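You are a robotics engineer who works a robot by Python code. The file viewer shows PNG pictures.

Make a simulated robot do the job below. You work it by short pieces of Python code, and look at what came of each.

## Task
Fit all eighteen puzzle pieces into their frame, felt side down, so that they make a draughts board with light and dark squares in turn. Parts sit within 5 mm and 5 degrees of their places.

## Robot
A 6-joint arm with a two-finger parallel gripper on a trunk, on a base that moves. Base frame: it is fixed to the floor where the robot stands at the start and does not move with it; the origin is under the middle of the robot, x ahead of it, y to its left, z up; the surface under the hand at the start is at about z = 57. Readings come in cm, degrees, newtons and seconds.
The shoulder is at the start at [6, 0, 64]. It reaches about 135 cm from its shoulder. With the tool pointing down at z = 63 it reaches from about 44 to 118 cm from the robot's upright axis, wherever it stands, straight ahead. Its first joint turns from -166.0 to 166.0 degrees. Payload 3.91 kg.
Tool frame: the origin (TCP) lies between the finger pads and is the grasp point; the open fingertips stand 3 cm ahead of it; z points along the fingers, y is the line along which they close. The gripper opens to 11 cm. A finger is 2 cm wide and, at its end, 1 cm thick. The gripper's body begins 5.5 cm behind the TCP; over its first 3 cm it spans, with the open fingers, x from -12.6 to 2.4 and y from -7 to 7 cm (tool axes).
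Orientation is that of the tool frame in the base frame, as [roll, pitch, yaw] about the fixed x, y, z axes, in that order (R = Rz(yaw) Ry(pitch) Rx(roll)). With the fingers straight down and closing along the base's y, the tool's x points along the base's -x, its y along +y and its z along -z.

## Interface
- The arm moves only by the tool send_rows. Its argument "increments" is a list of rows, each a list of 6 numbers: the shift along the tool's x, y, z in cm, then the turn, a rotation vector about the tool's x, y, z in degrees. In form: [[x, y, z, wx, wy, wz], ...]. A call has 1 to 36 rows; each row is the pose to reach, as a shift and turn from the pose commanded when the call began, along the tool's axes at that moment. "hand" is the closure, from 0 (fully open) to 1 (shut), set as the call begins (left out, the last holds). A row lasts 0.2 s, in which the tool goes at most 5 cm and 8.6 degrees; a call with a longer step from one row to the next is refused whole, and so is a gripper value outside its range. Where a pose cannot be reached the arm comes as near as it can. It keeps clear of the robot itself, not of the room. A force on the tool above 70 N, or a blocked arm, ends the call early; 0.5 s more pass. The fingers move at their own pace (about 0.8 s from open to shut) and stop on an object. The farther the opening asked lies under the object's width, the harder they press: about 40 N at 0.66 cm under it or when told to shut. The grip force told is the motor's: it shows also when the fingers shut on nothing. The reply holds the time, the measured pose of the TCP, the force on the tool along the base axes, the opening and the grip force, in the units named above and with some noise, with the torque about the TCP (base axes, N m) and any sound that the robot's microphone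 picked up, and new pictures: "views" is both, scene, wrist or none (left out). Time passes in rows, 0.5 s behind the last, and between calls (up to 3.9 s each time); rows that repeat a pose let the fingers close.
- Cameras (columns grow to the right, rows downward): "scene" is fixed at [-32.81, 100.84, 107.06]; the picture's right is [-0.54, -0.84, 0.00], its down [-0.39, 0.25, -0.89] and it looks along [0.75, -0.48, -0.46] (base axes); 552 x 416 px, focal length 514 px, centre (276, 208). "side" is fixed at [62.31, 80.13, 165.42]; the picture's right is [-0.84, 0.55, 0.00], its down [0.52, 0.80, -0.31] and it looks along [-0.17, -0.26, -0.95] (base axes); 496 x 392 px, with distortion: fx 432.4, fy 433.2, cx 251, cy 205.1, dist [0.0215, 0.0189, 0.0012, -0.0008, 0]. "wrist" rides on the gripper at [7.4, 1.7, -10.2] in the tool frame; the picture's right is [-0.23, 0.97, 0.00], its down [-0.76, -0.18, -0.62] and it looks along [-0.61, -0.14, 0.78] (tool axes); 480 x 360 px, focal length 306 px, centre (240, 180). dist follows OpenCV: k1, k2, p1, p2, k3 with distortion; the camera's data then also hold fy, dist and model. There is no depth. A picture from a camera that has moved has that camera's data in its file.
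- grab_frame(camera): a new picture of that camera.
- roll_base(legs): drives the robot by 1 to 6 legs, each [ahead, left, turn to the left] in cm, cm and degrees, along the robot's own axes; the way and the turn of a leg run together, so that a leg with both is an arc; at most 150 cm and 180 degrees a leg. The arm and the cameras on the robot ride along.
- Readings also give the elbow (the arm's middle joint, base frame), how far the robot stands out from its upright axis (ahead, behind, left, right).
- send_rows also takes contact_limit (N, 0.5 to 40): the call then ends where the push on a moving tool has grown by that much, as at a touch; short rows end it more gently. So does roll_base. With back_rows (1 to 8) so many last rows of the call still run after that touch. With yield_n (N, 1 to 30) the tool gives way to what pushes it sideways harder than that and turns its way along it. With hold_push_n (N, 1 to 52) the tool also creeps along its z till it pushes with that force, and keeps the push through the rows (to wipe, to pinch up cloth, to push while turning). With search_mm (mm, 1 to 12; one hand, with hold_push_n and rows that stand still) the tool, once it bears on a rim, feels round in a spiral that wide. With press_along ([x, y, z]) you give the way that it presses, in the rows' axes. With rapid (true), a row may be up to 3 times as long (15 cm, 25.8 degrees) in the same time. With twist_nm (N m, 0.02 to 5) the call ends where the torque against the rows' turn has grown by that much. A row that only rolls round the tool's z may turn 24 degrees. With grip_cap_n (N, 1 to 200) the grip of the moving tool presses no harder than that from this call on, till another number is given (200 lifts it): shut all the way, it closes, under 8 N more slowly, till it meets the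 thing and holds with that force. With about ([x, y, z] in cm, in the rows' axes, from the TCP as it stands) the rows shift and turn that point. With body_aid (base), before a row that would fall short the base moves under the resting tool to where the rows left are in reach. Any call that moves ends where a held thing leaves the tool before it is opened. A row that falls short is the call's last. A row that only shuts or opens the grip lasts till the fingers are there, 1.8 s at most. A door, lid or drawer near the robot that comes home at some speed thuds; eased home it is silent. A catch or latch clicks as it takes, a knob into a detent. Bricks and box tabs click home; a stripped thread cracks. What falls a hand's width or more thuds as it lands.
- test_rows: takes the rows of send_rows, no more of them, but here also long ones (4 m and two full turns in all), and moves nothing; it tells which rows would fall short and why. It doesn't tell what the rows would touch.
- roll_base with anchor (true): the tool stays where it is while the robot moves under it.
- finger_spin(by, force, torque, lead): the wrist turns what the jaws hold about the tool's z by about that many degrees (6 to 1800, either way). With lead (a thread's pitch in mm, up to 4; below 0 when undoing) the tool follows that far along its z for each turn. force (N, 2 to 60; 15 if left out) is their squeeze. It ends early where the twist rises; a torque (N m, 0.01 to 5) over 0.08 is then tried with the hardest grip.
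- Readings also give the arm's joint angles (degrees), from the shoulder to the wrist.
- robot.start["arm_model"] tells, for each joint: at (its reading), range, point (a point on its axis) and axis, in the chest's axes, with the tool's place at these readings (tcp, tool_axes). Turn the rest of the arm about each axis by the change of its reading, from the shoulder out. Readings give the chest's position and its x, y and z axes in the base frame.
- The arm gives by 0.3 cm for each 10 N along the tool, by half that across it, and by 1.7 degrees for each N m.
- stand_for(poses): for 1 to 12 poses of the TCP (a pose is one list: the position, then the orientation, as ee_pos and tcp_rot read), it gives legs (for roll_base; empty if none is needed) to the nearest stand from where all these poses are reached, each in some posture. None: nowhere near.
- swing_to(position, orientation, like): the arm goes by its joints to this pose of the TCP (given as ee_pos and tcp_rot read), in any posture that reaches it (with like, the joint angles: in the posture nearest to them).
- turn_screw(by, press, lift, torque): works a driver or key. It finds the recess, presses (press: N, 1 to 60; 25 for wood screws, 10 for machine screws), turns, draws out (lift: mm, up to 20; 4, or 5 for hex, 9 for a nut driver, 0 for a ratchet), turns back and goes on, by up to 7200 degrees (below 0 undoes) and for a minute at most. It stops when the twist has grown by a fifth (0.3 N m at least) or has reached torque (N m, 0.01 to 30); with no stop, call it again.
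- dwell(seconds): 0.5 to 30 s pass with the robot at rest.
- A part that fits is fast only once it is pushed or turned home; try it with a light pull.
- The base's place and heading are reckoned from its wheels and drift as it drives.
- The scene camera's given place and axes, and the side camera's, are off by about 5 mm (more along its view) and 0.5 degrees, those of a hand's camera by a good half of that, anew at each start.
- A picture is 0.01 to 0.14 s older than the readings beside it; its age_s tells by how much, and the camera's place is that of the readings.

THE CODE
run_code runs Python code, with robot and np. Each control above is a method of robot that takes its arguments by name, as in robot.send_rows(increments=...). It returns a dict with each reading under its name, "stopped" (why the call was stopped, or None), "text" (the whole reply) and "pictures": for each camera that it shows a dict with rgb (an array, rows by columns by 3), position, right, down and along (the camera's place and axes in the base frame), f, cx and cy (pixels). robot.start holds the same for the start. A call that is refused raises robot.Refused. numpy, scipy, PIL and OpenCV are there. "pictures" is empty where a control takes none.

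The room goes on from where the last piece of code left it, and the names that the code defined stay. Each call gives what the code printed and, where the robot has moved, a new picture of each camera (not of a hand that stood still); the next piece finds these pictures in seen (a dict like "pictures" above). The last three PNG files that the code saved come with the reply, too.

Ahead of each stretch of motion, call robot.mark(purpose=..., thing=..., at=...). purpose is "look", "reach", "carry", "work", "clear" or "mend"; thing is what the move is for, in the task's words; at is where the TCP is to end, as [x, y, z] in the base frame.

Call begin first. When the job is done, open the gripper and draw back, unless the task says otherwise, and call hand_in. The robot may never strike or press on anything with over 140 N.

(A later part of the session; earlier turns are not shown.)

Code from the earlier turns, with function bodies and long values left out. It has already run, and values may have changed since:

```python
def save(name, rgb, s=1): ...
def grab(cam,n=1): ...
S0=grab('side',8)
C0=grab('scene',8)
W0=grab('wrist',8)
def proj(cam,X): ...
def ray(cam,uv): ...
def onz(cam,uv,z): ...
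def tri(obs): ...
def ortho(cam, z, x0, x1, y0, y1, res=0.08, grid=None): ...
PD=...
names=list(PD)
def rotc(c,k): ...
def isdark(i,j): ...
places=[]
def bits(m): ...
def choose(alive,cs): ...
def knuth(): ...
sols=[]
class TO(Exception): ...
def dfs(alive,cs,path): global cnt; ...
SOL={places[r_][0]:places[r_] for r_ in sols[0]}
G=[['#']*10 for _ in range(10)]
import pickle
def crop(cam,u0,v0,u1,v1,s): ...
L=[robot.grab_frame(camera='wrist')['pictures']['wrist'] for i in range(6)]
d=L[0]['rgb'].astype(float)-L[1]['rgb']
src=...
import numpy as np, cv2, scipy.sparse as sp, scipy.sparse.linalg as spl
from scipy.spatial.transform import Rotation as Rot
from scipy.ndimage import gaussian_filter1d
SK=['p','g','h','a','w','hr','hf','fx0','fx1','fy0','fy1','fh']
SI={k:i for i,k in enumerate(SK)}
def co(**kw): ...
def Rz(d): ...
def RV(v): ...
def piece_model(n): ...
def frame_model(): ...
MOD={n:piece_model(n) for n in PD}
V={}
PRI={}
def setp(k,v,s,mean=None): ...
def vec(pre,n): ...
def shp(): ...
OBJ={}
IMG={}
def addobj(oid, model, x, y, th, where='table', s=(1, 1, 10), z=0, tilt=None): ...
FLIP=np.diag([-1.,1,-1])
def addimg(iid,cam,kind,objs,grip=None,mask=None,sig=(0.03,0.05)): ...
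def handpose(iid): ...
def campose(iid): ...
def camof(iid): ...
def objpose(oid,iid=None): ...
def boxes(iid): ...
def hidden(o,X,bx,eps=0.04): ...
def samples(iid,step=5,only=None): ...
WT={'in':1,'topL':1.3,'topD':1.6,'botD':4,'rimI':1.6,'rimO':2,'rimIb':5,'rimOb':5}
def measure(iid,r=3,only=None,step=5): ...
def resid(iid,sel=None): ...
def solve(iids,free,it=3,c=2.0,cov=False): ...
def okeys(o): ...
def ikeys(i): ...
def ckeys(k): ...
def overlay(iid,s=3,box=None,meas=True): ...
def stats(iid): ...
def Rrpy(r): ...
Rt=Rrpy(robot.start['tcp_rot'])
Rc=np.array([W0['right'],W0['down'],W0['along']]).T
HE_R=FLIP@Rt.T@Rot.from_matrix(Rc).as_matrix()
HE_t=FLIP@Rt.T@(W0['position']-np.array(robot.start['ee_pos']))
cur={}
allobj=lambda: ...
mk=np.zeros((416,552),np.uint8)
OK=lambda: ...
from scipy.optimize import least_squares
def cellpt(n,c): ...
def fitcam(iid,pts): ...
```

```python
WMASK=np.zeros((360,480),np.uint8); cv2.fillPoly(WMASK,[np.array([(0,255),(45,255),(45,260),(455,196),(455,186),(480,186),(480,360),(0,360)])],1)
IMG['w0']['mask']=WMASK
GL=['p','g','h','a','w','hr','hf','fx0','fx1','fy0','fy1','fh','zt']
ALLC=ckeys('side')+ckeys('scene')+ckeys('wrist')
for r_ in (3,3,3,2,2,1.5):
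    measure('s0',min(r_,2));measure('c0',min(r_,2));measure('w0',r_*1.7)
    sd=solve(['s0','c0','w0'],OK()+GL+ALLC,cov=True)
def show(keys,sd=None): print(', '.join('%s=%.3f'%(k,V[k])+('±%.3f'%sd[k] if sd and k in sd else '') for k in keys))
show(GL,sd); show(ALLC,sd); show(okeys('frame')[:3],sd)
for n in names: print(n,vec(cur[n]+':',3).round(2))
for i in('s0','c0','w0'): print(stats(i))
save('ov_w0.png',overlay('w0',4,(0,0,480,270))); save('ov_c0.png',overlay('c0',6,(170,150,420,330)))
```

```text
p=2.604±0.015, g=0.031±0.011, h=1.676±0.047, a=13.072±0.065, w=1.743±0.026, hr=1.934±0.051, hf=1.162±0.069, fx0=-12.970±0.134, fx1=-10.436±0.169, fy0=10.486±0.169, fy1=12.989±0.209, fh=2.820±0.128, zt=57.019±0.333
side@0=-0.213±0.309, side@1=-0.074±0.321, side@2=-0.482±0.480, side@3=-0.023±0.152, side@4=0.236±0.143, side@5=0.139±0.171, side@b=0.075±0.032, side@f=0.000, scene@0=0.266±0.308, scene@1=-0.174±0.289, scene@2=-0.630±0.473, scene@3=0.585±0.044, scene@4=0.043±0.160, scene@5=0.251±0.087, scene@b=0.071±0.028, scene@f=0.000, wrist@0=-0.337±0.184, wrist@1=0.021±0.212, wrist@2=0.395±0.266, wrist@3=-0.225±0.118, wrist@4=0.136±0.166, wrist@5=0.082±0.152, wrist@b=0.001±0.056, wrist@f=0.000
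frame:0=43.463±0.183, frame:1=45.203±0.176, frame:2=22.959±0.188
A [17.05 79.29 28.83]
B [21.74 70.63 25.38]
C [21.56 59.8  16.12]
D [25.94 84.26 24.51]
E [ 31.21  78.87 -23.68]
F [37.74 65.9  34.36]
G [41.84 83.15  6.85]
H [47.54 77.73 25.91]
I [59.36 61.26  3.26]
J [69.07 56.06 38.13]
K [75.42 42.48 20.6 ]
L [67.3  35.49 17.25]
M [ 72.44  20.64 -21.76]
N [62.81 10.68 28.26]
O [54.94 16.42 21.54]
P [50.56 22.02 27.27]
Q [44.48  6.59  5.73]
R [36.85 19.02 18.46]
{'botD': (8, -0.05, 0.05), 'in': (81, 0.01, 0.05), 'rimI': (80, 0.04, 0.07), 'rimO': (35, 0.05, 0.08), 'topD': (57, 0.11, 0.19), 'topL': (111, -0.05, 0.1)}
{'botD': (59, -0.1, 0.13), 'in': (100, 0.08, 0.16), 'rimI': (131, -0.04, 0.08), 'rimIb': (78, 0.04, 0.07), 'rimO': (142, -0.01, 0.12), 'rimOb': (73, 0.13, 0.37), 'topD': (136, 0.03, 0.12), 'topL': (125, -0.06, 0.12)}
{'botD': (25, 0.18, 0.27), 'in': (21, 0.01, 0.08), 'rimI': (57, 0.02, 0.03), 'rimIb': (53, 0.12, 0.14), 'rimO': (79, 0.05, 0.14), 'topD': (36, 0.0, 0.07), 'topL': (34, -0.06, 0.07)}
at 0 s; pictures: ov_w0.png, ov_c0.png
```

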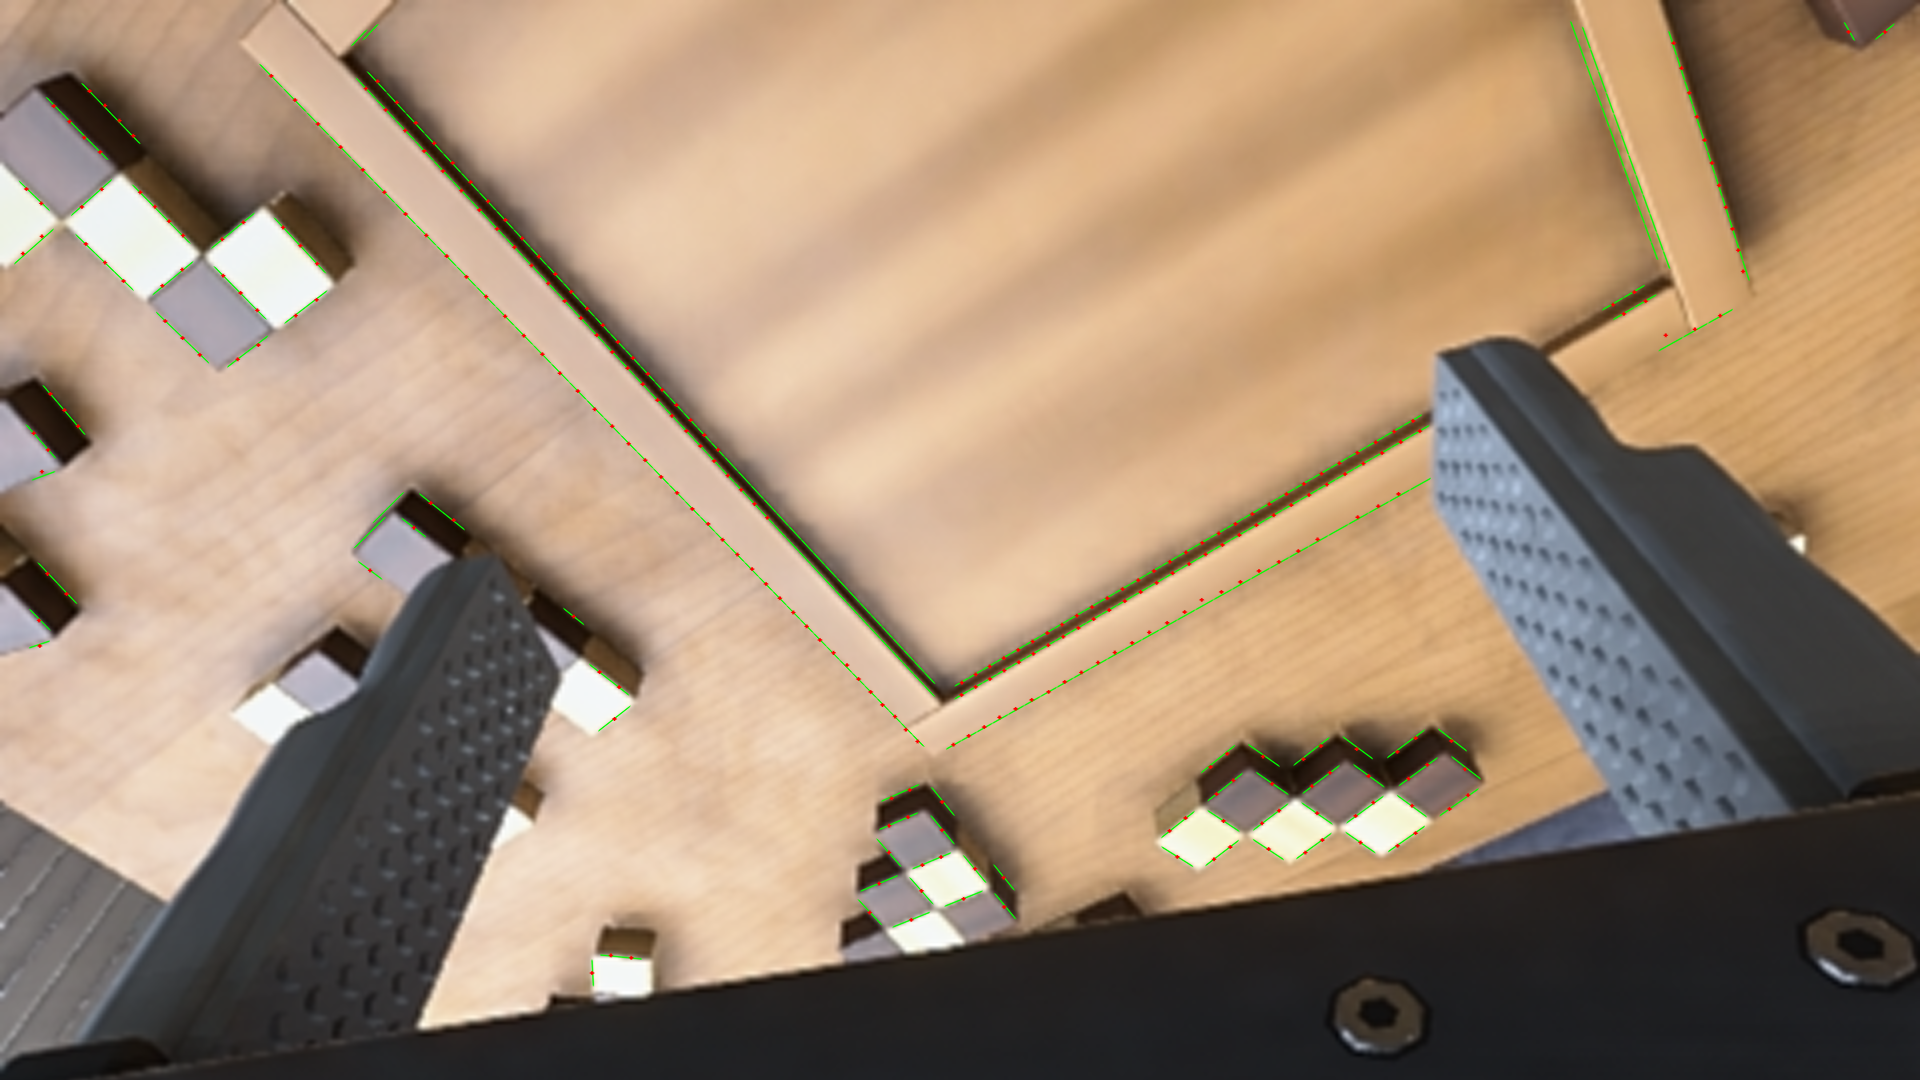

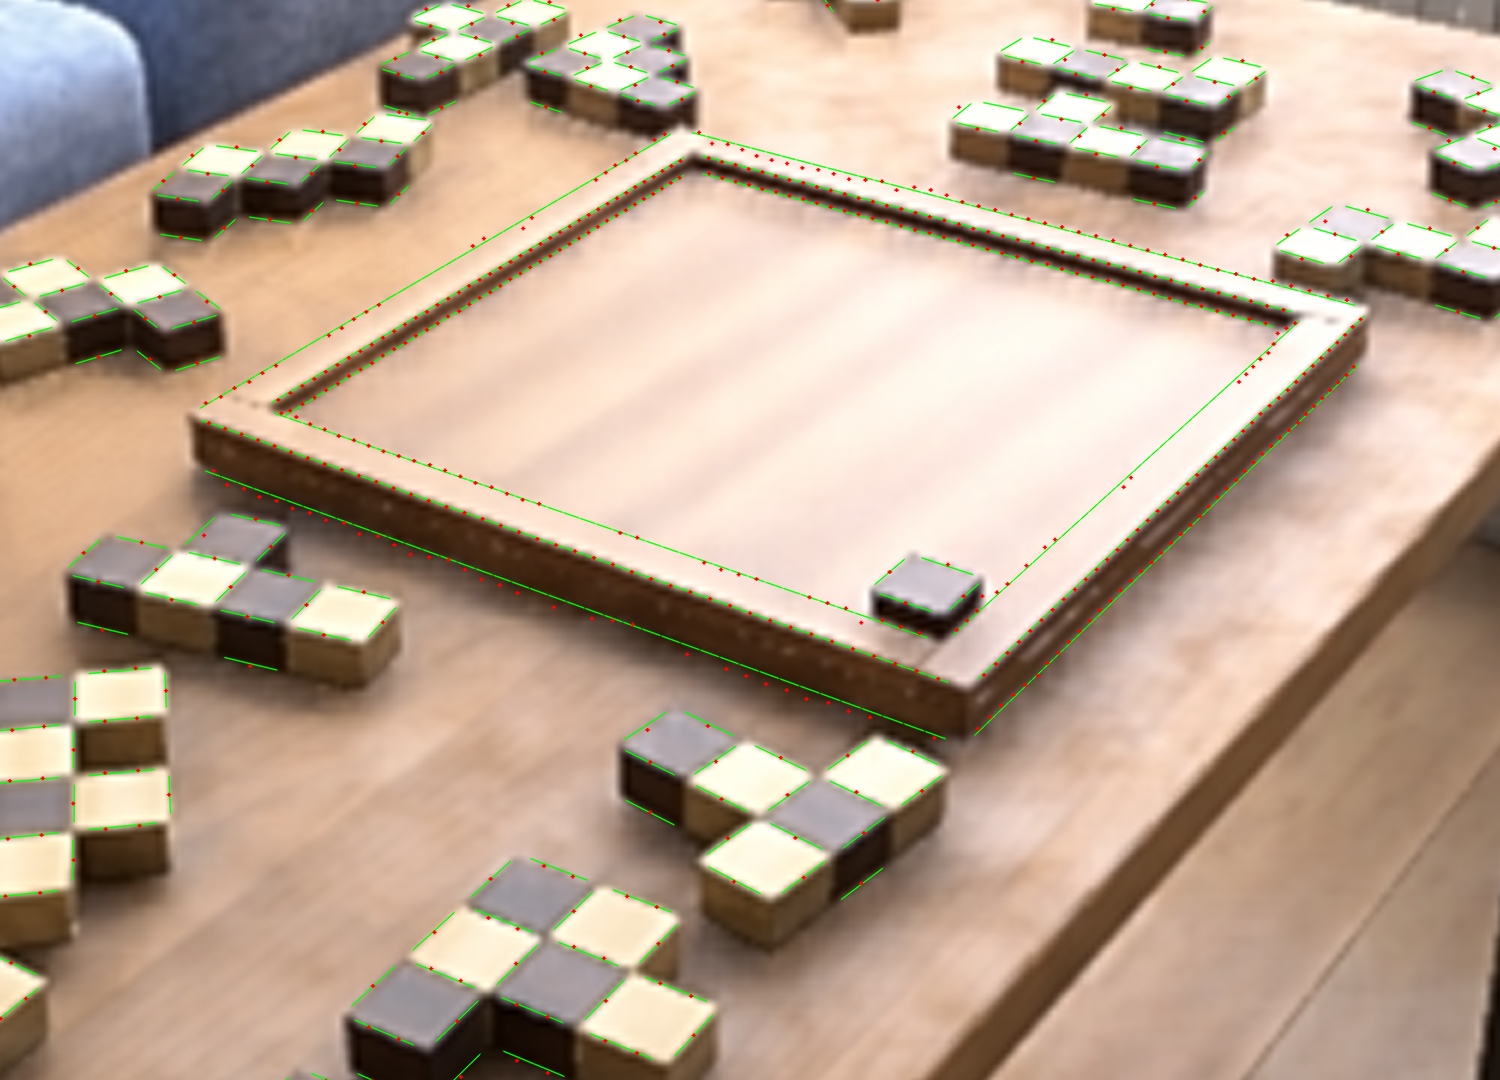

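```python
owner={c:n for n in names for c in SOL[n][4]}; owner[(0,9)]='#'
def grasps(n):
    cc=set(SOL[n][4]); cen=np.mean(list(cc),0); out=[]
    for ax in (0,1):   # closing along board axis ax
        P_=lambda a,l:(a,l) if ax==0 else (l,a)
        base=[]
        for l in range(10):
            for a in range(10):
                for b in range(a,min(a+3,10)):
                    if P_(a,l) in cc and P_(b,l) in cc and P_(a-1,l) not in cc and P_(b+1,l) not in cc: base.append((l,a,b))
        for l,a,b in base:
            opts=[(l,[l])]
            if (l+1,a,b) in base: opts.append((float(np.clip(cen[1-ax],l+.25,l+.75)),[l,l+1]))
            for lc,ls in opts:
                fc=[P_(x,y) for x in(a-1,b+1) for y in ls]
                out.append(dict(n=n,ax=ax,c=P_((a+b)/2,lc),w=b-a+1,fc=fc,need={owner[c] for c in fc if c in owner},rim=any(c not in owner for c in fc),
                    ox=abs(cen[1-ax]-lc),oy=abs(cen[ax]-(a+b)/2),reach=max(np.hypot(*(np.array(c)-P_((a+b)/2,lc))) for c in cc)))
    return [g for g in out if '#' not in g['need']]
GR={n:grasps(n) for n in names}
def w_of(g,pose=None):
    # grasp point in piece coordinates (cm) and closing direction angle in the piece frame
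    _,k,i,j,_=SOL[g['n']]; q=Rz(-90*k)@np.array([g['c'][0]-i,g['c'][1]-j,0])*V['p']
    return q,(90*g['ax']-90*k)
def rectpts(c,ang,hx,hy,n=5):
    t=np.linspace(-1,1,n); p=np.array([(a*hx,b*hy,0) for a in t for b in t]); return p@Rz(ang).T+c
def dist_to(oid,pts):
    R,t=objpose(oid); q=((pts-t)@R)[:,:2]; s=shp(); d=1e9
    for a,b in MOD[OBJ[oid]['model']][1]:
        a=(a@s)[:2];b=(b@s)[:2]; lo=np.minimum(a,b);hi=np.maximum(a,b)
        d=min(d,np.linalg.norm(np.maximum(np.maximum(lo-q,q-hi),0),axis=1).min())
    return d
for n in names:
    for g in GR[n]:
        q,an=w_of(g); R,t=objpose(cur[n]); c=R@q+t; an+=V[cur[n]+':2']; d=Rz(an)[:,0]
        pts=np.vstack([rectpts(c+s*d*(g['w']*1.3+.6+.55),an,.55,1.0) for s in(1,-1)])
        g['pickblock']={o[0] if o!='frame' else o for o in allobj() if o!=cur[n] and dist_to(o,pts)<0.5}
        g['pick']=c; g['pickan']=an
        g['cost']=g['ox']**2*2+g['oy']**2*.7+.15*(g['w']-1)+.3*g['rim']
        if g['cost']<4: print(n,'ax',g['ax'],np.round(g['c'],2),'w',g['w'],'need',sorted(g['need']),'rim' if g['rim'] else '','ox %.2f oy %.2f cost %.2f'%(g['ox'],g['oy'],g['cost']),g['pickblock'] or '', 'r=%.1f'%np.hypot(c[0]-6.1,c[1]), 'an %.0f'%((an+90)%180-90))
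def toolR(psi): return Rz(psi)@FLIP
def row_from(R0,t0,R1,t1): return list(R0.T@(np.array(t1)-t0))+list(np.degrees(Rot.from_matrix(R0.T@R1).as_rotvec()))
R0=Rrpy(robot.start['tcp_rot']); t0=np.array(robot.start['ee_pos'])
for pos in [(39.3,19.9,60.5),(37,19,60.5),(44.5,6.6,60.5),(37,30,61.5),(17,79,60.5),(78,18,60.5),(45,87,60.5)]:
    print(pos,robot.test_rows(increments=[row_from(R0,t0,toolR(20),pos)])['text'])
```

```text
ost 2.00  r=82.1 an 29
A ax 1 [4. 1.] w 1 need ['F', 'G']  ox 1.00 oy 0.00 cost 2.00  r=78.5 an -61
A ax 1 [5. 1.] w 3 need ['G'] rim ox 0.00 oy 0.00 cost 0.60 {'B'} r=80.0 an -61
A ax 1 [6. 1.] w 1 need ['H', 'P']  ox 1.00 oy 0.00 cost 2.00  r=81.6 an -61
B ax 0 [1. 7.] w 3 need ['M'] rim ox 0.67 oy 0.17 cost 1.51 {'A'} r=72.3 an -65
B ax 0 [0.5 8. ] w 2 need ['I'] rim ox 0.33 oy 0.33 cost 0.75 {'C'} r=69.7 an -65
B ax 1 [1. 8.] w 3 need ['C'] rim ox 0.17 oy 0.33 cost 0.73  r=70.8 an 25
B ax 1 [2. 7.] w 1 need ['C', 'I']  ox 1.17 oy 0.67 cost 3.03  r=74.4 an 25
C ax 0 [1. 4.] w 1 need ['K', 'M']  ox 1.40 oy 0.00 cost 3.92  r=64.6 an -74
C ax 0 [1.   4.75] w 1 need ['K', 'M']  ox 0.65 oy 0.00 cost 0.85  r=63.5 an -74
C ax 0 [1. 5.] w 1 need ['K', 'M']  ox 0.40 oy 0.00 cost 0.32  r=63.1 an -74
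C ax 0 [1. 6.] w 3 need ['M'] rim ox 0.60 oy 0.00 cost 1.32 {'B'} r=61.8 an -74
C ax 1 [0. 6.] w 1 need ['B', 'K']  ox 1.00 oy 0.60 cost 2.25  r=59.5 an 16
C ax 1 [1. 5.] w 3 need ['B', 'K']  ox 0.00 oy 0.40 cost 0.41  r=63.1 an 16
C ax 1 [2. 6.] w 1 need ['B', 'M']  ox 1.00 oy 0.60 cost 2.25  r=64.0 an 16
D ax 0 [3. 3.] w 1 need ['G', 'J']  ox 1.00 oy 1.50 cost 3.58  r=84.5 an 25
D ax 0 [6. 5.] w 1 need ['E']  ox 1.00 oy 1.50 cost 3.58  r=93.5 an 25
D ax 1 [4. 4.] w 1 need ['G', 'M']  ox 0.50 oy 0.00 cost 0.50  r=88.2 an -65
D ax 1 [4.5 4. ] w 1 need ['E', 'G', 'M']  ox 0.00 oy 0.00 cost 0.00  r=89.0 an -65
D ax 1 [5. 4.] w 1 need ['E', 'G']  ox 0.50 oy 0.00 cost 0.50  r=89.8 an -65
E ax 0 [5. 5.] w 1 need ['D', 'M']  ox 0.67 oy 0.67 cost 1.20  r=79.9 an -24
E ax 0 [6. 5.] w 3 need ['M', 'R']  ox 0.67 oy 0.33 cost 1.27  r=79.8 an -24
E ax 0 [7. 5.] w 1 need ['D', 'R']  ox 0.67 oy 1.33 cost 2.13  r=79.7 an -24
E ax 1 [5.  5.5] w 2 need ['D', 'N']  ox 0.67 oy 0.17 cost 1.06  r=81.2 an 66
E ax 1 [6. 6.] w 1 need ['D', 'N']  ox 0.33 oy 0.33 cost 0.30  r=82.4 an 66
E ax 1 [7.  5.5] w 2 need ['L', 'R']  ox 1.33 oy 0.17 cost 3.72  r=81.0 an 66
F ax 0 [2. 1.] w 1 need ['G', 'J']  ox 0.80 oy 0.40 cost 1.39  r=76.5 an 34
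F ax 1 [2.  0.5] w 2 need ['J'] rim ox 0.40 oy 0.30 cost 0.83  r=77.0 an -56
F ax 1 [3. 0.] w 1 need ['G'] rim ox 0.60 oy 0.20 cost 1.05  r=75.4 an -56
F ax 1 [3.25 0.  ] w 1 need ['A', 'G'] rim ox 0.85 oy 0.20 cost 1.77  r=74.8 an -56
G ax 0 [3.5 2. ] w 2 need ['A', 'J']  ox 0.33 oy 0.67 cost 0.68  r=93.4 an 7
G ax 0 [5. 3.] w 3 need ['D', 'H']  ox 0.67 oy 0.83 cost 1.67  r=97.6 an 7
G ax 1 [3.  1.5] w 2 need ['D', 'F']  ox 1.17 oy 0.83 cost 3.36  r=91.6 an -83
G ax 1 [4.  2.5] w 2 need ['A', 'D']  ox 0.17 oy 0.17 cost 0.23  r=95.2 an -83
G ax 1 [5. 3.] w 1 need ['A', 'D']  ox 0.83 oy 0.67 cost 1.70  r=97.6 an -83
G ax 1 [5.25 3.  ] w 1 need ['A', 'D', 'H']  ox 1.08 oy 0.67 cost 2.66  r=98.0 an -83
H ax 0 [8.5 1. ] w 2 need ['P'] rim ox 0.83 oy 1.00 cost 2.54  r=89.1 an 26
H ax 0 [7. 2.] w 3 need ['A', 'L']  ox 0.17 oy 0.50 cost 0.53  r=90.9 an 26
H ax 0 [7. 3.] w 1 need ['G', 'L']  ox 1.17 oy 0.50 cost 2.90  r=89.5 an 26
H ax 1 [7.  2.5] w 2 need ['L', 'P']  ox 0.50 oy 0.67 cost 0.96  r=90.2 an -64
H ax 1 [8.  1.5] w 2 need ['L', 'P']  ox 0.50 oy 0.33 cost 0.73  r=89.5 an -64
I ax 0 [4. 7.] w 1 need ['M', 'N']  ox 1.17 oy 1.00 cost 3.42  r=81.2 an -87
I ax 0 [3. 8.] w 3 need ['B', 'N']  ox 0.17 oy 0.00 cost 0.36  r=84.9 an -87
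I ax 0 [2.5 9. ] w 2 need ['B', 'N']  ox 0.83 oy 0.50 cost 1.71  r=87.6 an -87
I ax 1 [2.  8.5] w 2 need ['B'] rim ox 1.00 oy 0.33 cost 2.53  r=87.6 an 3
I ax 1 [2.75 8.5 ] w 2 need ['B', 'M'] rim ox 0.25 oy 0.33 cost 0.65  r=86.2 an 3
I ax 1 [3.  8.5] w 2 need ['M'] rim ox 0.00 oy 0.33 cost 0.53  r=85.8 an 3
I ax 1 [4.  7.5] w 2 need ['E', 'N']  ox 1.00 oy 0.67 cost 2.46  r=82.1 an 3
J ax 0 [0.5 1. ] w 2 need ['F'] rim ox 0.50 oy 0.50 cost 1.12  r=80.2 an 38
J ax 0 [1.5 2. ] w 2 need ['G', 'K']  ox 0.50 oy 0.50 cost 0.83  r=82.9 an 38
J ax 1 [0.  0.5] w 2 need ['K'] rim ox 1.00 oy 1.00 cost 3.15  r=78.9 an -52
J ax 1 [1.  1.5] w 2 need ['F', 'K']  ox 0.00 oy 0.00 cost 0.15  r=81.5 an -52
J ax 1 [2.  2.5] w 2 need ['F', 'M']  ox 1.00 oy 1.00 cost 2.85  r=84.2 an -52
K ax 0 [0.5 3. ] w 2 need ['J'] rim ox 0.40 oy 0.30 cost 0.83  r=81.8 an 21
K ax 0 [0. 4.] w 1 need ['C'] rim ox 0.60 oy 0.20 cost 1.05  r=80.8 an 21
K ax 0 [0.   4.25] w 1 need ['C'] rim ox 0.85 oy 0.20 cost 1.77  r=81.0 an 21
K ax 1 [1. 3.] w 1 need ['C', 'J']  ox 0.80 oy 0.40 cost 1.39  r=83.1 an -69
L ax 0 [8.5 3. ] w 2 need ['H'] rim ox 0.33 oy 0.17 cost 0.69  r=74.1 an 17
L ax 0 [8. 4.] w 3 need ['D'] rim ox 0.67 oy 0.33 cost 1.57  r=73.3 an 17
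L ax 1 [7. 4.] w 1 need ['E', 'H']  ox 1.33 oy 0.67 cost 3.87  r=70.7 an -73
L ax 1 [8.  3.5] w 2 need ['H', 'R']  ox 0.33 oy 0.17 cost 0.39  r=73.0 an -73
L ax 1 [9. 3.] w 3 need ['H', 'R']  ox 0.67 oy 0.33 cost 1.27  r=75.3 an -73
M ax 0 [3. 5.] w 3 need ['C', 'E']  ox 0.33 oy 0.17 cost 0.54  r=73.6 an 68
M ax 0 [3. 6.] w 1 need ['C', 'E']  ox 0.67 oy 0.17 cost 0.91  r=71.5 an 68
M ax 0 [3.   6.25] w 1 need ['B', 'C', 'E', 'I']  ox 0.92 oy 0.17 cost 1.70  r=71.0 an 68
M ax 1 [2.  4.5] w 2 need ['C', 'J']  ox 0.83 oy 0.83 cost 2.02  r=73.1 an -22
M ax 1 [3. 6.] w 3 need ['D', 'I']  ox 0.17 oy 0.67 cost 0.67  r=71.5 an -22
M ax 1 [4. 5.] w 1 need ['D', 'E']  ox 1.17 oy 0.33 cost 2.80  r=75.2 an -22
N ax 0 [5.5 7. ] w 2 need ['I', 'R']  ox 1.00 oy 0.50 cost 2.32  r=63.1 an 28
N ax 0 [5. 8.] w 1 need ['I', 'O']  ox 0.00 oy 0.00 cost 0.00  r=61.0 an 28
N ax 0 [4.5 9. ] w 2 need ['I', 'O']  ox 1.00 oy 0.50 cost 2.32  r=59.0 an 28
N ax 1 [4. 9.] w 1 need ['I'] rim ox 1.00 oy 1.00 cost 3.00  r=57.7 an -62
N ax 1 [5. 8.] w 3 need ['E'] rim ox 0.00 oy 0.00 cost 0.60  r=61.0 an -62
N ax 1 [6. 7.] w 1 need ['E', 'O']  ox 1.00 oy 1.00 cost 2.70  r=64.3 an -62
O ax 0 [6. 8.] w 1 need ['N', 'Q']  ox 0.80 oy 1.20 cost 2.29  r=51.7 an 22
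O ax 1 [6.  8.5] w 2 need ['N'] rim ox 1.20 oy 0.30 cost 3.39  r=51.6 an -68
O ax 1 [7. 9.] w 1 need ['Q'] rim ox 0.20 oy 0.20 cost 0.41 {'P'} r=54.1 an -68
O ax 1 [7.25 9.  ] w 1 need ['Q'] rim ox 0.05 oy 0.20 cost 0.33 {'P'} r=54.8 an -68
O ax 1 [8. 9.] w 1 need ['Q'] rim ox 0.80 oy 0.20 cost 1.61  r=56.7 an -68
O ax 1 [8.25 9.  ] w 1 need ['Q'] rim ox 1.05 oy 0.20 cost 2.53  r=57.4 an -68
P ax 0 [7. 1.] w 1 need ['A', 'H']  ox 0.80 oy 0.40 cost 1.39  r=54.9 an 27
P ax 1 [7.  0.5] w 2 need ['H'] rim ox 0.40 oy 0.30 cost 0.83 {'O'} r=54.9 an -63
P ax 1 [8. 0.] w 1 need ['H'] rim ox 0.60 oy 0.20 cost 1.05  r=52.2 an -63
P ax 1 [8.25 0.  ] w 1 need ['H'] rim ox 0.85 oy 0.20 cost 1.77  r=51.6 an -63
Q ax 0 [9.   6.75] w 1 need ['R'] rim ox 0.65 oy 0.60 cost 1.40  r=39.3 an 6
Q ax 0 [9. 7.] w 1 need ['R'] rim ox 0.40 oy 0.60 cost 0.87  r=39.2 an 6
Q ax 0 [8. 8.] w 3 need ['O'] rim ox 0.60 oy 0.40 cost 1.43  r=41.5 an 6
Q ax 1 [7.75 8.  ] w 1 need ['O', 'R']  ox 0.65 oy 0.60 cost 1.10  r=42.2 an -84
Q ax 1 [8. 8.] w 1 need ['O', 'R']  ox 0.40 oy 0.60 cost 0.57  r=41.5 an -84
Q ax 1 [9. 7.] w 3 need ['O', 'R']  ox 0.60 oy 0.40 cost 1.13  r=39.2 an -84
R ax 0 [8.5 5. ] w 2 need ['E'] rim ox 1.00 oy 0.50 cost 2.62  r=35.9 an -72
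R ax 0 [8. 6.] w 1 need ['E', 'Q']  ox 0.00 oy 0.00 cost 0.00  r=38.7 an -72
R ax 0 [7.5 7. ] w 2 need ['N', 'Q']  ox 1.00 oy 0.50 cost 2.32  r=41.5 an -72
R ax 1 [7. 7.] w 1 need ['E', 'Q']  ox 1.00 oy 1.00 cost 2.70  r=41.8 an 18
R ax 1 [8. 6.] w 3 need ['L', 'Q']  ox 0.00 oy 0.00 cost 0.30  r=38.7 an 18
R ax 1 [9. 5.] w 1 need ['L', 'Q']  ox 1.00 oy 1.00 cost 2.70  r=35.7 an 18
(39.3, 19.9, 60.5) every row is in reach
(37, 19, 60.5) would fall short: row 1 (row 1: joint 3 at its end (1 is at the shoulder); short by 2.2 cm and 1.0 degrees; no clear posture reaches the last pose from here; it does with the base -7.1 cm ahead and 7.1 to the left; it does with the tool turned by [-14.0, 6.0, 0.0] degrees about the base axes; with body_aid the robot looks for a place from which the rows are in reach)
(44.5, 6.6, 60.5) every row is in reach
(37, 30, 61.5) every row is in reach
(17, 79, 60.5) every row is in reach
(78, 18, 60.5) every row is in reach
(45, 87, 60.5) every row is in reach
at 0 s; pictures: scene, wrist, side
```

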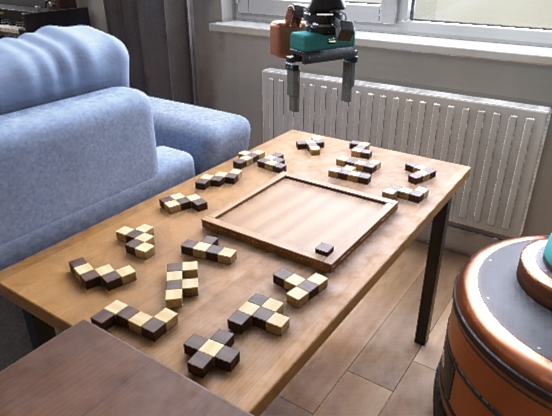

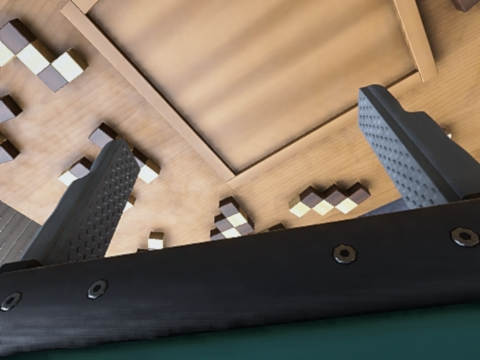

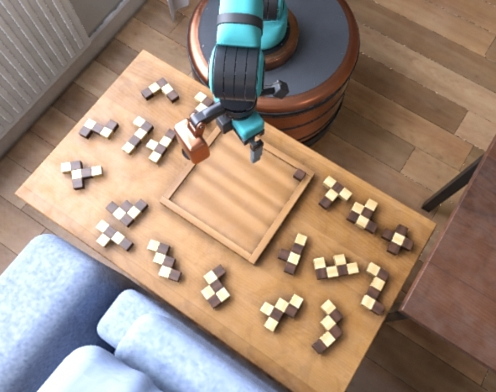

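```python
bit={n:1<<i for i,n in enumerate(names)}
def bm(s): return sum(bit[x] for x in s if x in bit)
NB={}
for n in names:
    cc=set(SOL[n][4]); NB[n]={}
    for d in[(1,0),(-1,0),(0,1),(0,-1)]:
        NB[n][d]=[owner.get((a+d[0],b+d[1]),'W') for a,b in cc if (a+d[0],b+d[1]) not in cc]
    for g in GR[n]:
        g['nm']=bm(g['need']); g['pm']=bm(g['pickblock']); g['ok']='frame' not in g['pickblock'] and np.hypot(g['pick'][0]-6.1,g['pick'][1])>38.5
        g['c2']=g['cost']+g.get('extra',0)
        if n=='I' and abs(((g['pickan']-23)+90)%180-90)>50: g['c2']+=3   # sofa: fingers should close across the table
NM={n:{d:(bm(set(v)),any(x in'W#' for x in v)) for d,v in NB[n].items()} for n in names}
def stepc(n,st):
    best=(1e9,None,False)
    for g in GR[n]:
        if not g['ok'] or g['pm']&~st or g['c2']>4.5: continue
        drop=bool(g['nm']&st); c=g['c2']+(6 if drop else 0)
        if c<best[0]: best=(c,g,drop)
    s={d:bool(m&st) or w for d,(m,w) in NM[n].items()}
    t=(s[1,0] and s[-1,0])+(s[0,1] and s[0,-1])
    fl=(not(s[1,0] or s[-1,0]))+(not(s[0,1] or s[0,-1]))
    return best[0]+.35*t+.2*fl,best[1],best[2],t
beam={0:(0,[])}
for d in range(18):
    nx={}
    for st,(c,pa) in beam.items():
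        for n in names:
            if st&bit[n]: continue
            cc,g,dr,t=stepc(n,st)
            if g is None: continue
            s2=st|bit[n]
            if s2 not in nx or nx[s2][0]>c+cc: nx[s2]=(c+cc,pa+[(n,g,dr,t)])
    beam=nx
c,pa=list(beam.values())[0]; print(c)
for n,g,dr,t in pa: print(n,'ax',g['ax'],np.round(g['c'],2),'w',g['w'],sorted(g['need']),'rim' if g['rim'] else '','ox %.2f oy %.2f'%(g['ox'],g['oy']),'DROP' if dr else '','tight',t)
```

```text
33.809
R ax 0 [8. 6.] w 1 ['E', 'Q']  ox 0.00 oy 0.00  tight 0
Q ax 0 [8. 8.] w 3 ['O'] rim ox 0.60 oy 0.40  tight 1
O ax 1 [6.  8.5] w 2 ['N'] rim ox 1.20 oy 0.30  tight 1
N ax 1 [5. 8.] w 3 ['E'] rim ox 0.00 oy 0.00  tight 0
I ax 1 [3.  8.5] w 2 ['M'] rim ox 0.00 oy 0.33  tight 0
P ax 1 [7.  0.5] w 2 ['H'] rim ox 0.40 oy 0.30  tight 0
H ax 0 [7. 2.] w 3 ['A', 'L']  ox 0.17 oy 0.50  tight 1
B ax 1 [1. 8.] w 3 ['C'] rim ox 0.17 oy 0.33  tight 1
A ax 1 [5. 1.] w 3 ['G'] rim ox 0.00 oy 0.00  tight 1
C ax 0 [1. 5.] w 1 ['K', 'M']  ox 0.40 oy 0.00  tight 0
E ax 0 [5. 5.] w 1 ['D', 'M']  ox 0.67 oy 0.67  tight 0
K ax 0 [0.5 3. ] w 2 ['J'] rim ox 0.40 oy 0.30  tight 1
J ax 0 [0.5 1. ] w 2 ['F'] rim ox 0.50 oy 0.50  tight 1
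L ax 0 [8. 4.] w 3 ['D'] rim ox 0.67 oy 0.33  tight 2
D ax 1 [4. 4.] w 1 ['G', 'M']  ox 0.50 oy 0.00  tight 1
F ax 1 [3. 0.] w 1 ['G'] rim ox 0.60 oy 0.20  tight 2
G ax 1 [4.  2.5] w 2 ['A', 'D']  ox 0.17 oy 0.17 DROP tight 2
M ax 0 [3. 5.] w 3 ['C', 'E']  ox 0.33 oy 0.17 DROP tight 2
at 0 s; pictures: none, as the robot has not moved
```

```python
def search(maxc,dpen,first=None,last=None):
    def stepc(n,st):
        best=(1e9,None,False)
        for g in GR[n]:
            if not g['ok'] or g['pm']&~st or g['c2']>maxc: continue
            drop=bool(g['nm']&st); c=g['c2']+(dpen if drop else 0)
            if c<best[0]: best=(c,g,drop)
        s={d:bool(m&st) or w for d,(m,w) in NM[n].items()}
        t=(s[1,0] and s[-1,0])+(s[0,1] and s[0,-1])
        fl=(not(s[1,0] or s[-1,0]))+(not(s[0,1] or s[0,-1]))
        return best[0]+.35*t+.2*fl,best[1],best[2],t
    beam={0:(0,[])}
    for d in range(18):
        nx={}
        for st,(c,pa) in beam.items():
            for n in names:
                if st&bit[n]: continue
                if first and d<len(first) and n!=first[d]: continue
                if last and n==last and d<17: continue
                cc,g,dr,t=stepc(n,st)
                if g is None or (dr and d<15): continue
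                s2=st|bit[n]
                if s2 not in nx or nx[s2][0]>c+cc: nx[s2]=(c+cc,pa+[(n,g,dr,t)])
        beam=nx
    if not beam: print('none'); return
    c,pa=list(beam.values())[0]; print(c)
    for n,g,dr,t in pa: print(n,'ax',g['ax'],np.round(g['c'],2),'w',g['w'],sorted(g['need']),'rim' if g['rim'] else '','ox %.2f oy %.2f'%(g['ox'],g['oy']),'DROP' if dr else '','tight',t)
    return pa
pa1=search(8,30)
pa2=search(4.5,6,first='B')
```

```text
62.41566666666667
P ax 1 [8. 0.] w 1 ['H'] rim ox 0.60 oy 0.20  tight 0
H ax 0 [7. 2.] w 3 ['A', 'L']  ox 0.17 oy 0.50  tight 1
L ax 0 [8. 4.] w 3 ['D'] rim ox 0.67 oy 0.33  tight 1
R ax 0 [8. 6.] w 1 ['E', 'Q']  ox 0.00 oy 0.00  tight 0
Q ax 0 [8. 8.] w 3 ['O'] rim ox 0.60 oy 0.40  tight 1
O ax 1 [6.  8.5] w 2 ['N'] rim ox 1.20 oy 0.30  tight 1
N ax 1 [5. 8.] w 3 ['E'] rim ox 0.00 oy 0.00  tight 0
I ax 1 [3.  8.5] w 2 ['M'] rim ox 0.00 oy 0.33  tight 0
B ax 1 [1. 8.] w 3 ['C'] rim ox 0.17 oy 0.33  tight 1
A ax 1 [5. 1.] w 3 ['G'] rim ox 0.00 oy 0.00  tight 1
G ax 1 [3.  1.5] w 2 ['D', 'F']  ox 1.17 oy 0.83  tight 0
F ax 1 [2.  0.5] w 2 ['J'] rim ox 0.40 oy 0.30  tight 1
J ax 1 [0.  0.5] w 2 ['K'] rim ox 1.00 oy 1.00  tight 1
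K ax 0 [0. 4.] w 1 ['C'] rim ox 0.60 oy 0.20  tight 1
C ax 0 [1. 6.] w 3 ['M'] rim ox 0.60 oy 0.00  tight 1
M ax 1 [4. 5.] w 1 ['D', 'E']  ox 1.17 oy 0.33  tight 2
D ax 0 [6. 5.] w 1 ['E']  ox 1.00 oy 1.50  tight 2
E ax 1 [6. 6.] w 1 ['D', 'N']  ox 0.33 oy 0.33 DROP tight 2
34.159
B ax 1 [1. 8.] w 3 ['C'] rim ox 0.17 oy 0.33  tight 0
C ax 0 [1. 5.] w 1 ['K', 'M']  ox 0.40 oy 0.00  tight 0
K ax 0 [0.5 3. ] w 2 ['J'] rim ox 0.40 oy 0.30  tight 1
J ax 0 [0.5 1. ] w 2 ['F'] rim ox 0.50 oy 0.50  tight 1
R ax 0 [8. 6.] w 1 ['E', 'Q']  ox 0.00 oy 0.00  tight 0
Q ax 0 [8. 8.] w 3 ['O'] rim ox 0.60 oy 0.40  tight 1
O ax 1 [6.  8.5] w 2 ['N'] rim ox 1.20 oy 0.30  tight 1
P ax 1 [7.  0.5] w 2 ['H'] rim ox 0.40 oy 0.30  tight 0
H ax 0 [7. 2.] w 3 ['A', 'L']  ox 0.17 oy 0.50  tight 1
A ax 1 [5. 1.] w 3 ['G'] rim ox 0.00 oy 0.00  tight 1
N ax 1 [5. 8.] w 3 ['E'] rim ox 0.00 oy 0.00  tight 0
F ax 1 [3. 0.] w 1 ['G'] rim ox 0.60 oy 0.20  tight 2
E ax 0 [5. 5.] w 1 ['D', 'M']  ox 0.67 oy 0.67  tight 0
L ax 0 [8. 4.] w 3 ['D'] rim ox 0.67 oy 0.33  tight 2
D ax 1 [4. 4.] w 1 ['G', 'M']  ox 0.50 oy 0.00  tight 1
I ax 1 [3.  8.5] w 2 ['M'] rim ox 0.00 oy 0.33  tight 2
G ax 1 [4.  2.5] w 2 ['A', 'D']  ox 0.17 oy 0.17 DROP tight 2
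M ax 0 [3. 5.] w 3 ['C', 'E']  ox 0.33 oy 0.17 DROP tight 2
at 0 s; pictures: none, as the robot has not moved
```

```python
ORDER=[p[0] for p in pa1]; GS={p[0]:p[1] for p in pa1}
def nominal(n):
    # pose of piece n's own frame at its place: x,y,angle
    _,k,i,j,_=SOL[n]; R,t=objpose('frame'); q=R@np.array([(i-4.5)*V['p'],(j-4.5)*V['p'],0])+t
    return np.array([q[0],q[1],V['frame:2']+90*k])
HP=np.array([(14.5,5),(14.5,-5),(2.5,7.5),(2.5,-7.5),(-2.5,7.5),(-2.5,-7.5),(-10.5,-1),(-10.5,5),(-5,5)])
nS=np.array([np.cos(np.radians(23)),np.sin(np.radians(23))]); tS=np.array([-nS[1],nS[0]])
def sofa_clear(xy,psi):
    q=HP@Rz(psi)[:2,:2].T+xy[:2]; return np.hypot(np.maximum(93-q@nS,0),np.maximum(24-q@tS,0)).min()
azi=lambda p:np.degrees(np.arctan2(p[1],p[0]-6.1))
def options(n):
    g=GS[n]; q,an=w_of(g); pk=vec(cur[n]+':',3); pl=nominal(n)
    a=Rz(pk[2])@q+[pk[0],pk[1],0]; b=Rz(pl[2])@q+[pl[0],pl[1],0]; o=[]
    for m in range(-4,5):
        ps=pk[2]+an+90+180*m
        if abs(azi(a)-ps)>160 or sofa_clear(a,ps)<3: continue
        for mm in range(-2,3):
            pe=ps+pl[2]-pk[2]+360*mm
            if abs(azi(b)-pe)>160 or abs(pe-ps)>200: continue
            # how much of the piece lies on the hidden side (far from the camera)
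            cs=(np.array([(c[0],c[1],0) for c in PD[n][3]])*V['p']-q)@Rz(pk[2]-ps).T
            o.append((ps,pe,sofa_clear(a,ps),cs[:,0].min(),cs[:,0].max()))
    return o
st=[(0,0,[])]
for n in ORDER:
    nx=[]
    for o in options(n):
        c,_,pth=min(((c+abs(o[0]-ps)+abs(o[1]-o[0])+(30 if o[4]>5.5 else 0),0,pth) for c,ps,pth in st),key=lambda z:z[0]); nx.append((c,o[1],pth+[o]))
    print(n,[tuple(np.round(o,0)) and [int(round(x)) for x in o] for o in options(n)])
    st=nx
best=min(st,key=lambda z:z[0]); PSI={n:o[:2] for n,o in zip(ORDER,best[2])}
print(best[0],{n:np.round(v).tolist() for n,v in PSI.items()})
```

```text
P []
Traceback (most recent call last):
  File "code13", line 29, in <module>
    c,_,pth=min(((c+abs(o[0]-ps)+abs(o[1]-o[0])+(30 if o[4]>5.5 else 0),0,pth) for c,ps,pth in st),key=lambda z:z[0]); nx.append((c,o[1],pth+[o]))
            ~~~^^^^^^^^^^^^^^^^^^^^^^^^^^^^^^^^^^^^^^^^^^^^^^^^^^^^^^^^^^^^^^^^^^^^^^^^^^^^^^^^^^^^^^^^^^^^^^^^^^^^^^
ValueError: min() iterable argument is empty
at 0 s; pictures: none, as the robot has not moved
```

```python
def options(n):
    g=GS[n]; q,an=w_of(g); pk=vec(cur[n]+':',3); pl=nominal(n)
    a=Rz(pk[2])@q+[pk[0],pk[1],0]; b=Rz(pl[2])@q+[pl[0],pl[1],0]; o=[]
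    for m in range(-4,5):
        ps=pk[2]+an+90+180*m
        if abs(azi(a)-ps)>169 or sofa_clear(a,ps)<3: continue
        for mm in range(-2,3):
            pe=ps+pl[2]-pk[2]+360*mm
            if abs(azi(b)-pe)>169 or abs(pe-ps)>200: continue
            cs=(np.array([(c[0],c[1],0) for c in PD[n][3]])*V['p']-q)@Rz(pk[2]-ps).T
            o.append((ps,pe,sofa_clear(a,ps),cs[:,0].min(),cs[:,0].max(),azi(a)-ps,azi(b)-pe))
    return o
st=[(0,0,[])]
for n in ORDER:
    nx=[]
    print(n,[[int(round(x)) for x in o] for o in options(n)])
    for o in options(n):
        c,_,pth=min(((c+abs(o[0]-ps)+abs(o[1]-o[0])+(30 if o[4]>5.5 else 0),0,pth) for c,ps,pth in st),key=lambda z:z[0]); nx.append((c,o[1],pth+[o]))
    st=nx
best=min(st,key=lambda z:z[0]); PSI={n:o[:2] for n,o in zip(ORDER,best[2])}
print(best[0],{n:np.round(v).tolist() for n,v in PSI.items()})
```

```text
P [[27, 203, 27, -3, 5, -1, -166]]
H [[-64, 113, 6, -3, 3, 123, -71], [116, -67, 6, -3, 3, -57, 109]]
L [[-73, -67, 12, 0, 5, 102, 113], [107, 113, 9, -5, 0, -78, -67]]
R [[18, 113, 38, -3, 3, 12, -63]]
Q [[-84, 113, 48, -5, 0, 94, -59], [96, -67, 45, 0, 5, -86, 121]]
O [[22, 23, 34, 0, 8, -4, 34]]
N [[28, 23, 38, -3, 3, -19, 34]]
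I []
B [[115, 23, 40, -3, 3, -36, 40]]
Traceback (most recent call last):
  File "code14", line 19, in <module>
    c,_,pth=min(((c+abs(o[0]-ps)+abs(o[1]-o[0])+(30 if o[4]>5.5 else 0),0,pth) for c,ps,pth in st),key=lambda z:z[0]); nx.append((c,o[1],pth+[o]))
            ~~~^^^^^^^^^^^^^^^^^^^^^^^^^^^^^^^^^^^^^^^^^^^^^^^^^^^^^^^^^^^^^^^^^^^^^^^^^^^^^^^^^^^^^^^^^^^^^^^^^^^^^^
ValueError: min() iterable argument is empty
at 0 s; pictures: none, as the robot has not moved
```

```python
HP=np.array([(14.5,5),(14.5,-5),(2.5,6.5),(2.5,-6.5),(-2.5,6.5),(-2.5,-6.5),(-10.5,0),(-10.5,4),(-6,4)])
def sofa_clear(xy,psi):
    q=HP@Rz(psi)[:2,:2].T+xy[:2]; return np.hypot(np.maximum(93.7-q@nS,0),np.maximum(24-q@tS,0)).min()+.3
st=[(0,0,[])]
for n in ORDER:
    nx=[]
    print(n,[[int(round(x)) for x in o] for o in options(n)])
    for o in options(n):
        c,_,pth=min(((c+abs(o[0]-ps)+abs(o[1]-o[0])+(30 if o[4]>5.5 else 0),0,pth) for c,ps,pth in st),key=lambda z:z[0]); nx.append((c,o[1],pth+[o]))
    st=nx
best=min(st,key=lambda z:z[0]); PSI={n:o[:2] for n,o in zip(ORDER,best[2])}
print(best[0],{n:np.round(v).tolist() for n,v in PSI.items()})
```

```text
P [[27, 203, 28, -3, 5, -1, -166]]
H [[-64, 113, 8, -3, 3, 123, -71], [116, -67, 8, -3, 3, -57, 109]]
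L [[-73, -67, 13, 0, 5, 102, 113], [107, 113, 10, -5, 0, -78, -67]]
R [[18, 113, 39, -3, 3, 12, -63]]
Q [[-84, 113, 49, -5, 0, 94, -59], [96, -67, 46, 0, 5, -86, 121]]
O [[22, 23, 35, 0, 8, -4, 34]]
N [[28, 23, 38, -3, 3, -19, 34]]
I [[-87, 23, 4, -3, 3, 135, 38]]
B [[115, 23, 42, -3, 3, -36, 40]]
A [[29, 23, 32, -3, 3, 53, 19], [209, 203, 36, -3, 3, -127, -161]]
G [[7, 23, 7, 0, 8, 60, 22], [187, 203, 13, -8, 0, -120, -158]]
F [[34, 203, 13, -5, 3, 27, -160], [214, 23, 17, -3, 5, -153, 20]]
J []
K [[-69, -67, 8, -3, 5, 99, 123], [111, 113, 4, -5, 3, -81, -57]]
Traceback (most recent call last):
  File "code15", line 10, in <module>
    c,_,pth=min(((c+abs(o[0]-ps)+abs(o[1]-o[0])+(30 if o[4]>5.5 else 0),0,pth) for c,ps,pth in st),key=lambda z:z[0]); nx.append((c,o[1],pth+[o]))
            ~~~^^^^^^^^^^^^^^^^^^^^^^^^^^^^^^^^^^^^^^^^^^^^^^^^^^^^^^^^^^^^^^^^^^^^^^^^^^^^^^^^^^^^^^^^^^^^^^^^^^^^^^
ValueError: min() iterable argument is empty
at 0 s; pictures: none, as the robot has not moved
```

```python
cC=camof('c0'); cS=camof('s0')
def onplane(cam,uv,n,d):
    r=ray(cam,np.array(uv,float)); t=(d-cam['position']@n)/(r@n); return cam['position']+t*r
n3=np.r_[nS,0]; t3=np.r_[tS,0]
for s in(94,96):
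    for uv in[(630,690),(618,540),(605,420),(560,365),(480,350),(778,690),(770,630),(1000,520),(0,985),(0,560)]:
        X=onplane(cC,np.array(uv)/4,n3,s); print(s,uv,'t %.1f z %.1f'%(X@t3,X[2]),'side px',(proj(cS,X)-[0,200])*4//1)
# hand box corners
RH,tH=handpose('w0')
a=np.hstack([crop(S0,160,70,300,180,6),np.pad(crop(C0,250,0,370,110,6),((0,0),(0,0),(0,0)))])
a=np.ascontiguousarray(a)
def drawbox(lo,hi,col):
    for cam,off,ox in((cS,(160,70),0),(cC,(250,0),840)):
        pts=np.array([(x,y,z) for x in(lo[0],hi[0]) for y in(lo[1],hi[1]) for z in(lo[2],hi[2])]); uv=(proj(cam,pts@RH.T+tH)-off+.5)*6+[ox,0]
        for i in range(8):
            for b in(1,2,4):
                if not i&b: cv2.line(a,tuple(uv[i].astype(int).tolist()),tuple(uv[i|b].astype(int).tolist()),col,1,cv2.LINE_AA)
drawbox((9,-4.5,6),(13.5,4.5,13),(0,255,0)); drawbox((-10.5,0,9.5),(-6.5,4,13.5),(255,255,0)); drawbox((-2.4,-6,5.5),(2.4,6,12),(255,0,255)); drawbox((-1,5.5,-3),(1,6.5,0),(255,0,0));drawbox((-1,-6.5,-3),(1,-5.5,0),(255,0,0))
save('c1.png',a)
```

```text
94 (630, 690) t 30.2 z 60.7 side px [679. 466.]
94 (618, 540) t 29.8 z 69.7 side px [644. 452.]
94 (605, 420) t 29.7 z 76.6 side px [616. 442.]
94 (560, 365) t 32.4 z 80.2 side px [645. 468.]
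94 (480, 350) t 37.5 z 82.0 side px [725. 528.]
94 (778, 690) t 18.0 z 56.4 side px [534. 359.]
94 (770, 630) t 18.3 z 60.5 side px [520. 353.]
94 (1000, 520) t -5.7 z 61.1 side px [211. 134.]
94 (0, 985) t 68.7 z 59.9 side px [1238.  869.]
94 (0, 560) t 64.0 z 78.5 side px [1202.  869.]
96 (630, 690) t 28.4 z 59.6 side px [638. 480.]
96 (618, 540) t 28.0 z 68.8 side px [598. 466.]
96 (605, 420) t 28.0 z 75.9 side px [567. 457.]
96 (560, 365) t 30.7 z 79.6 side px [593. 484.]
96 (480, 350) t 35.9 z 81.4 side px [673. 546.]
96 (778, 690) t 15.9 z 55.2 side px [493. 369.]
96 (770, 630) t 16.2 z 59.4 side px [477. 364.]
96 (1000, 520) t -8.4 z 60.0 side px [165. 142.]
96 (0, 985) t 67.9 z 58.8 side px [1204.  890.]
96 (0, 560) t 63.0 z 77.8 side px [1159.  894.]
at 0 s; pictures: c1.png
```

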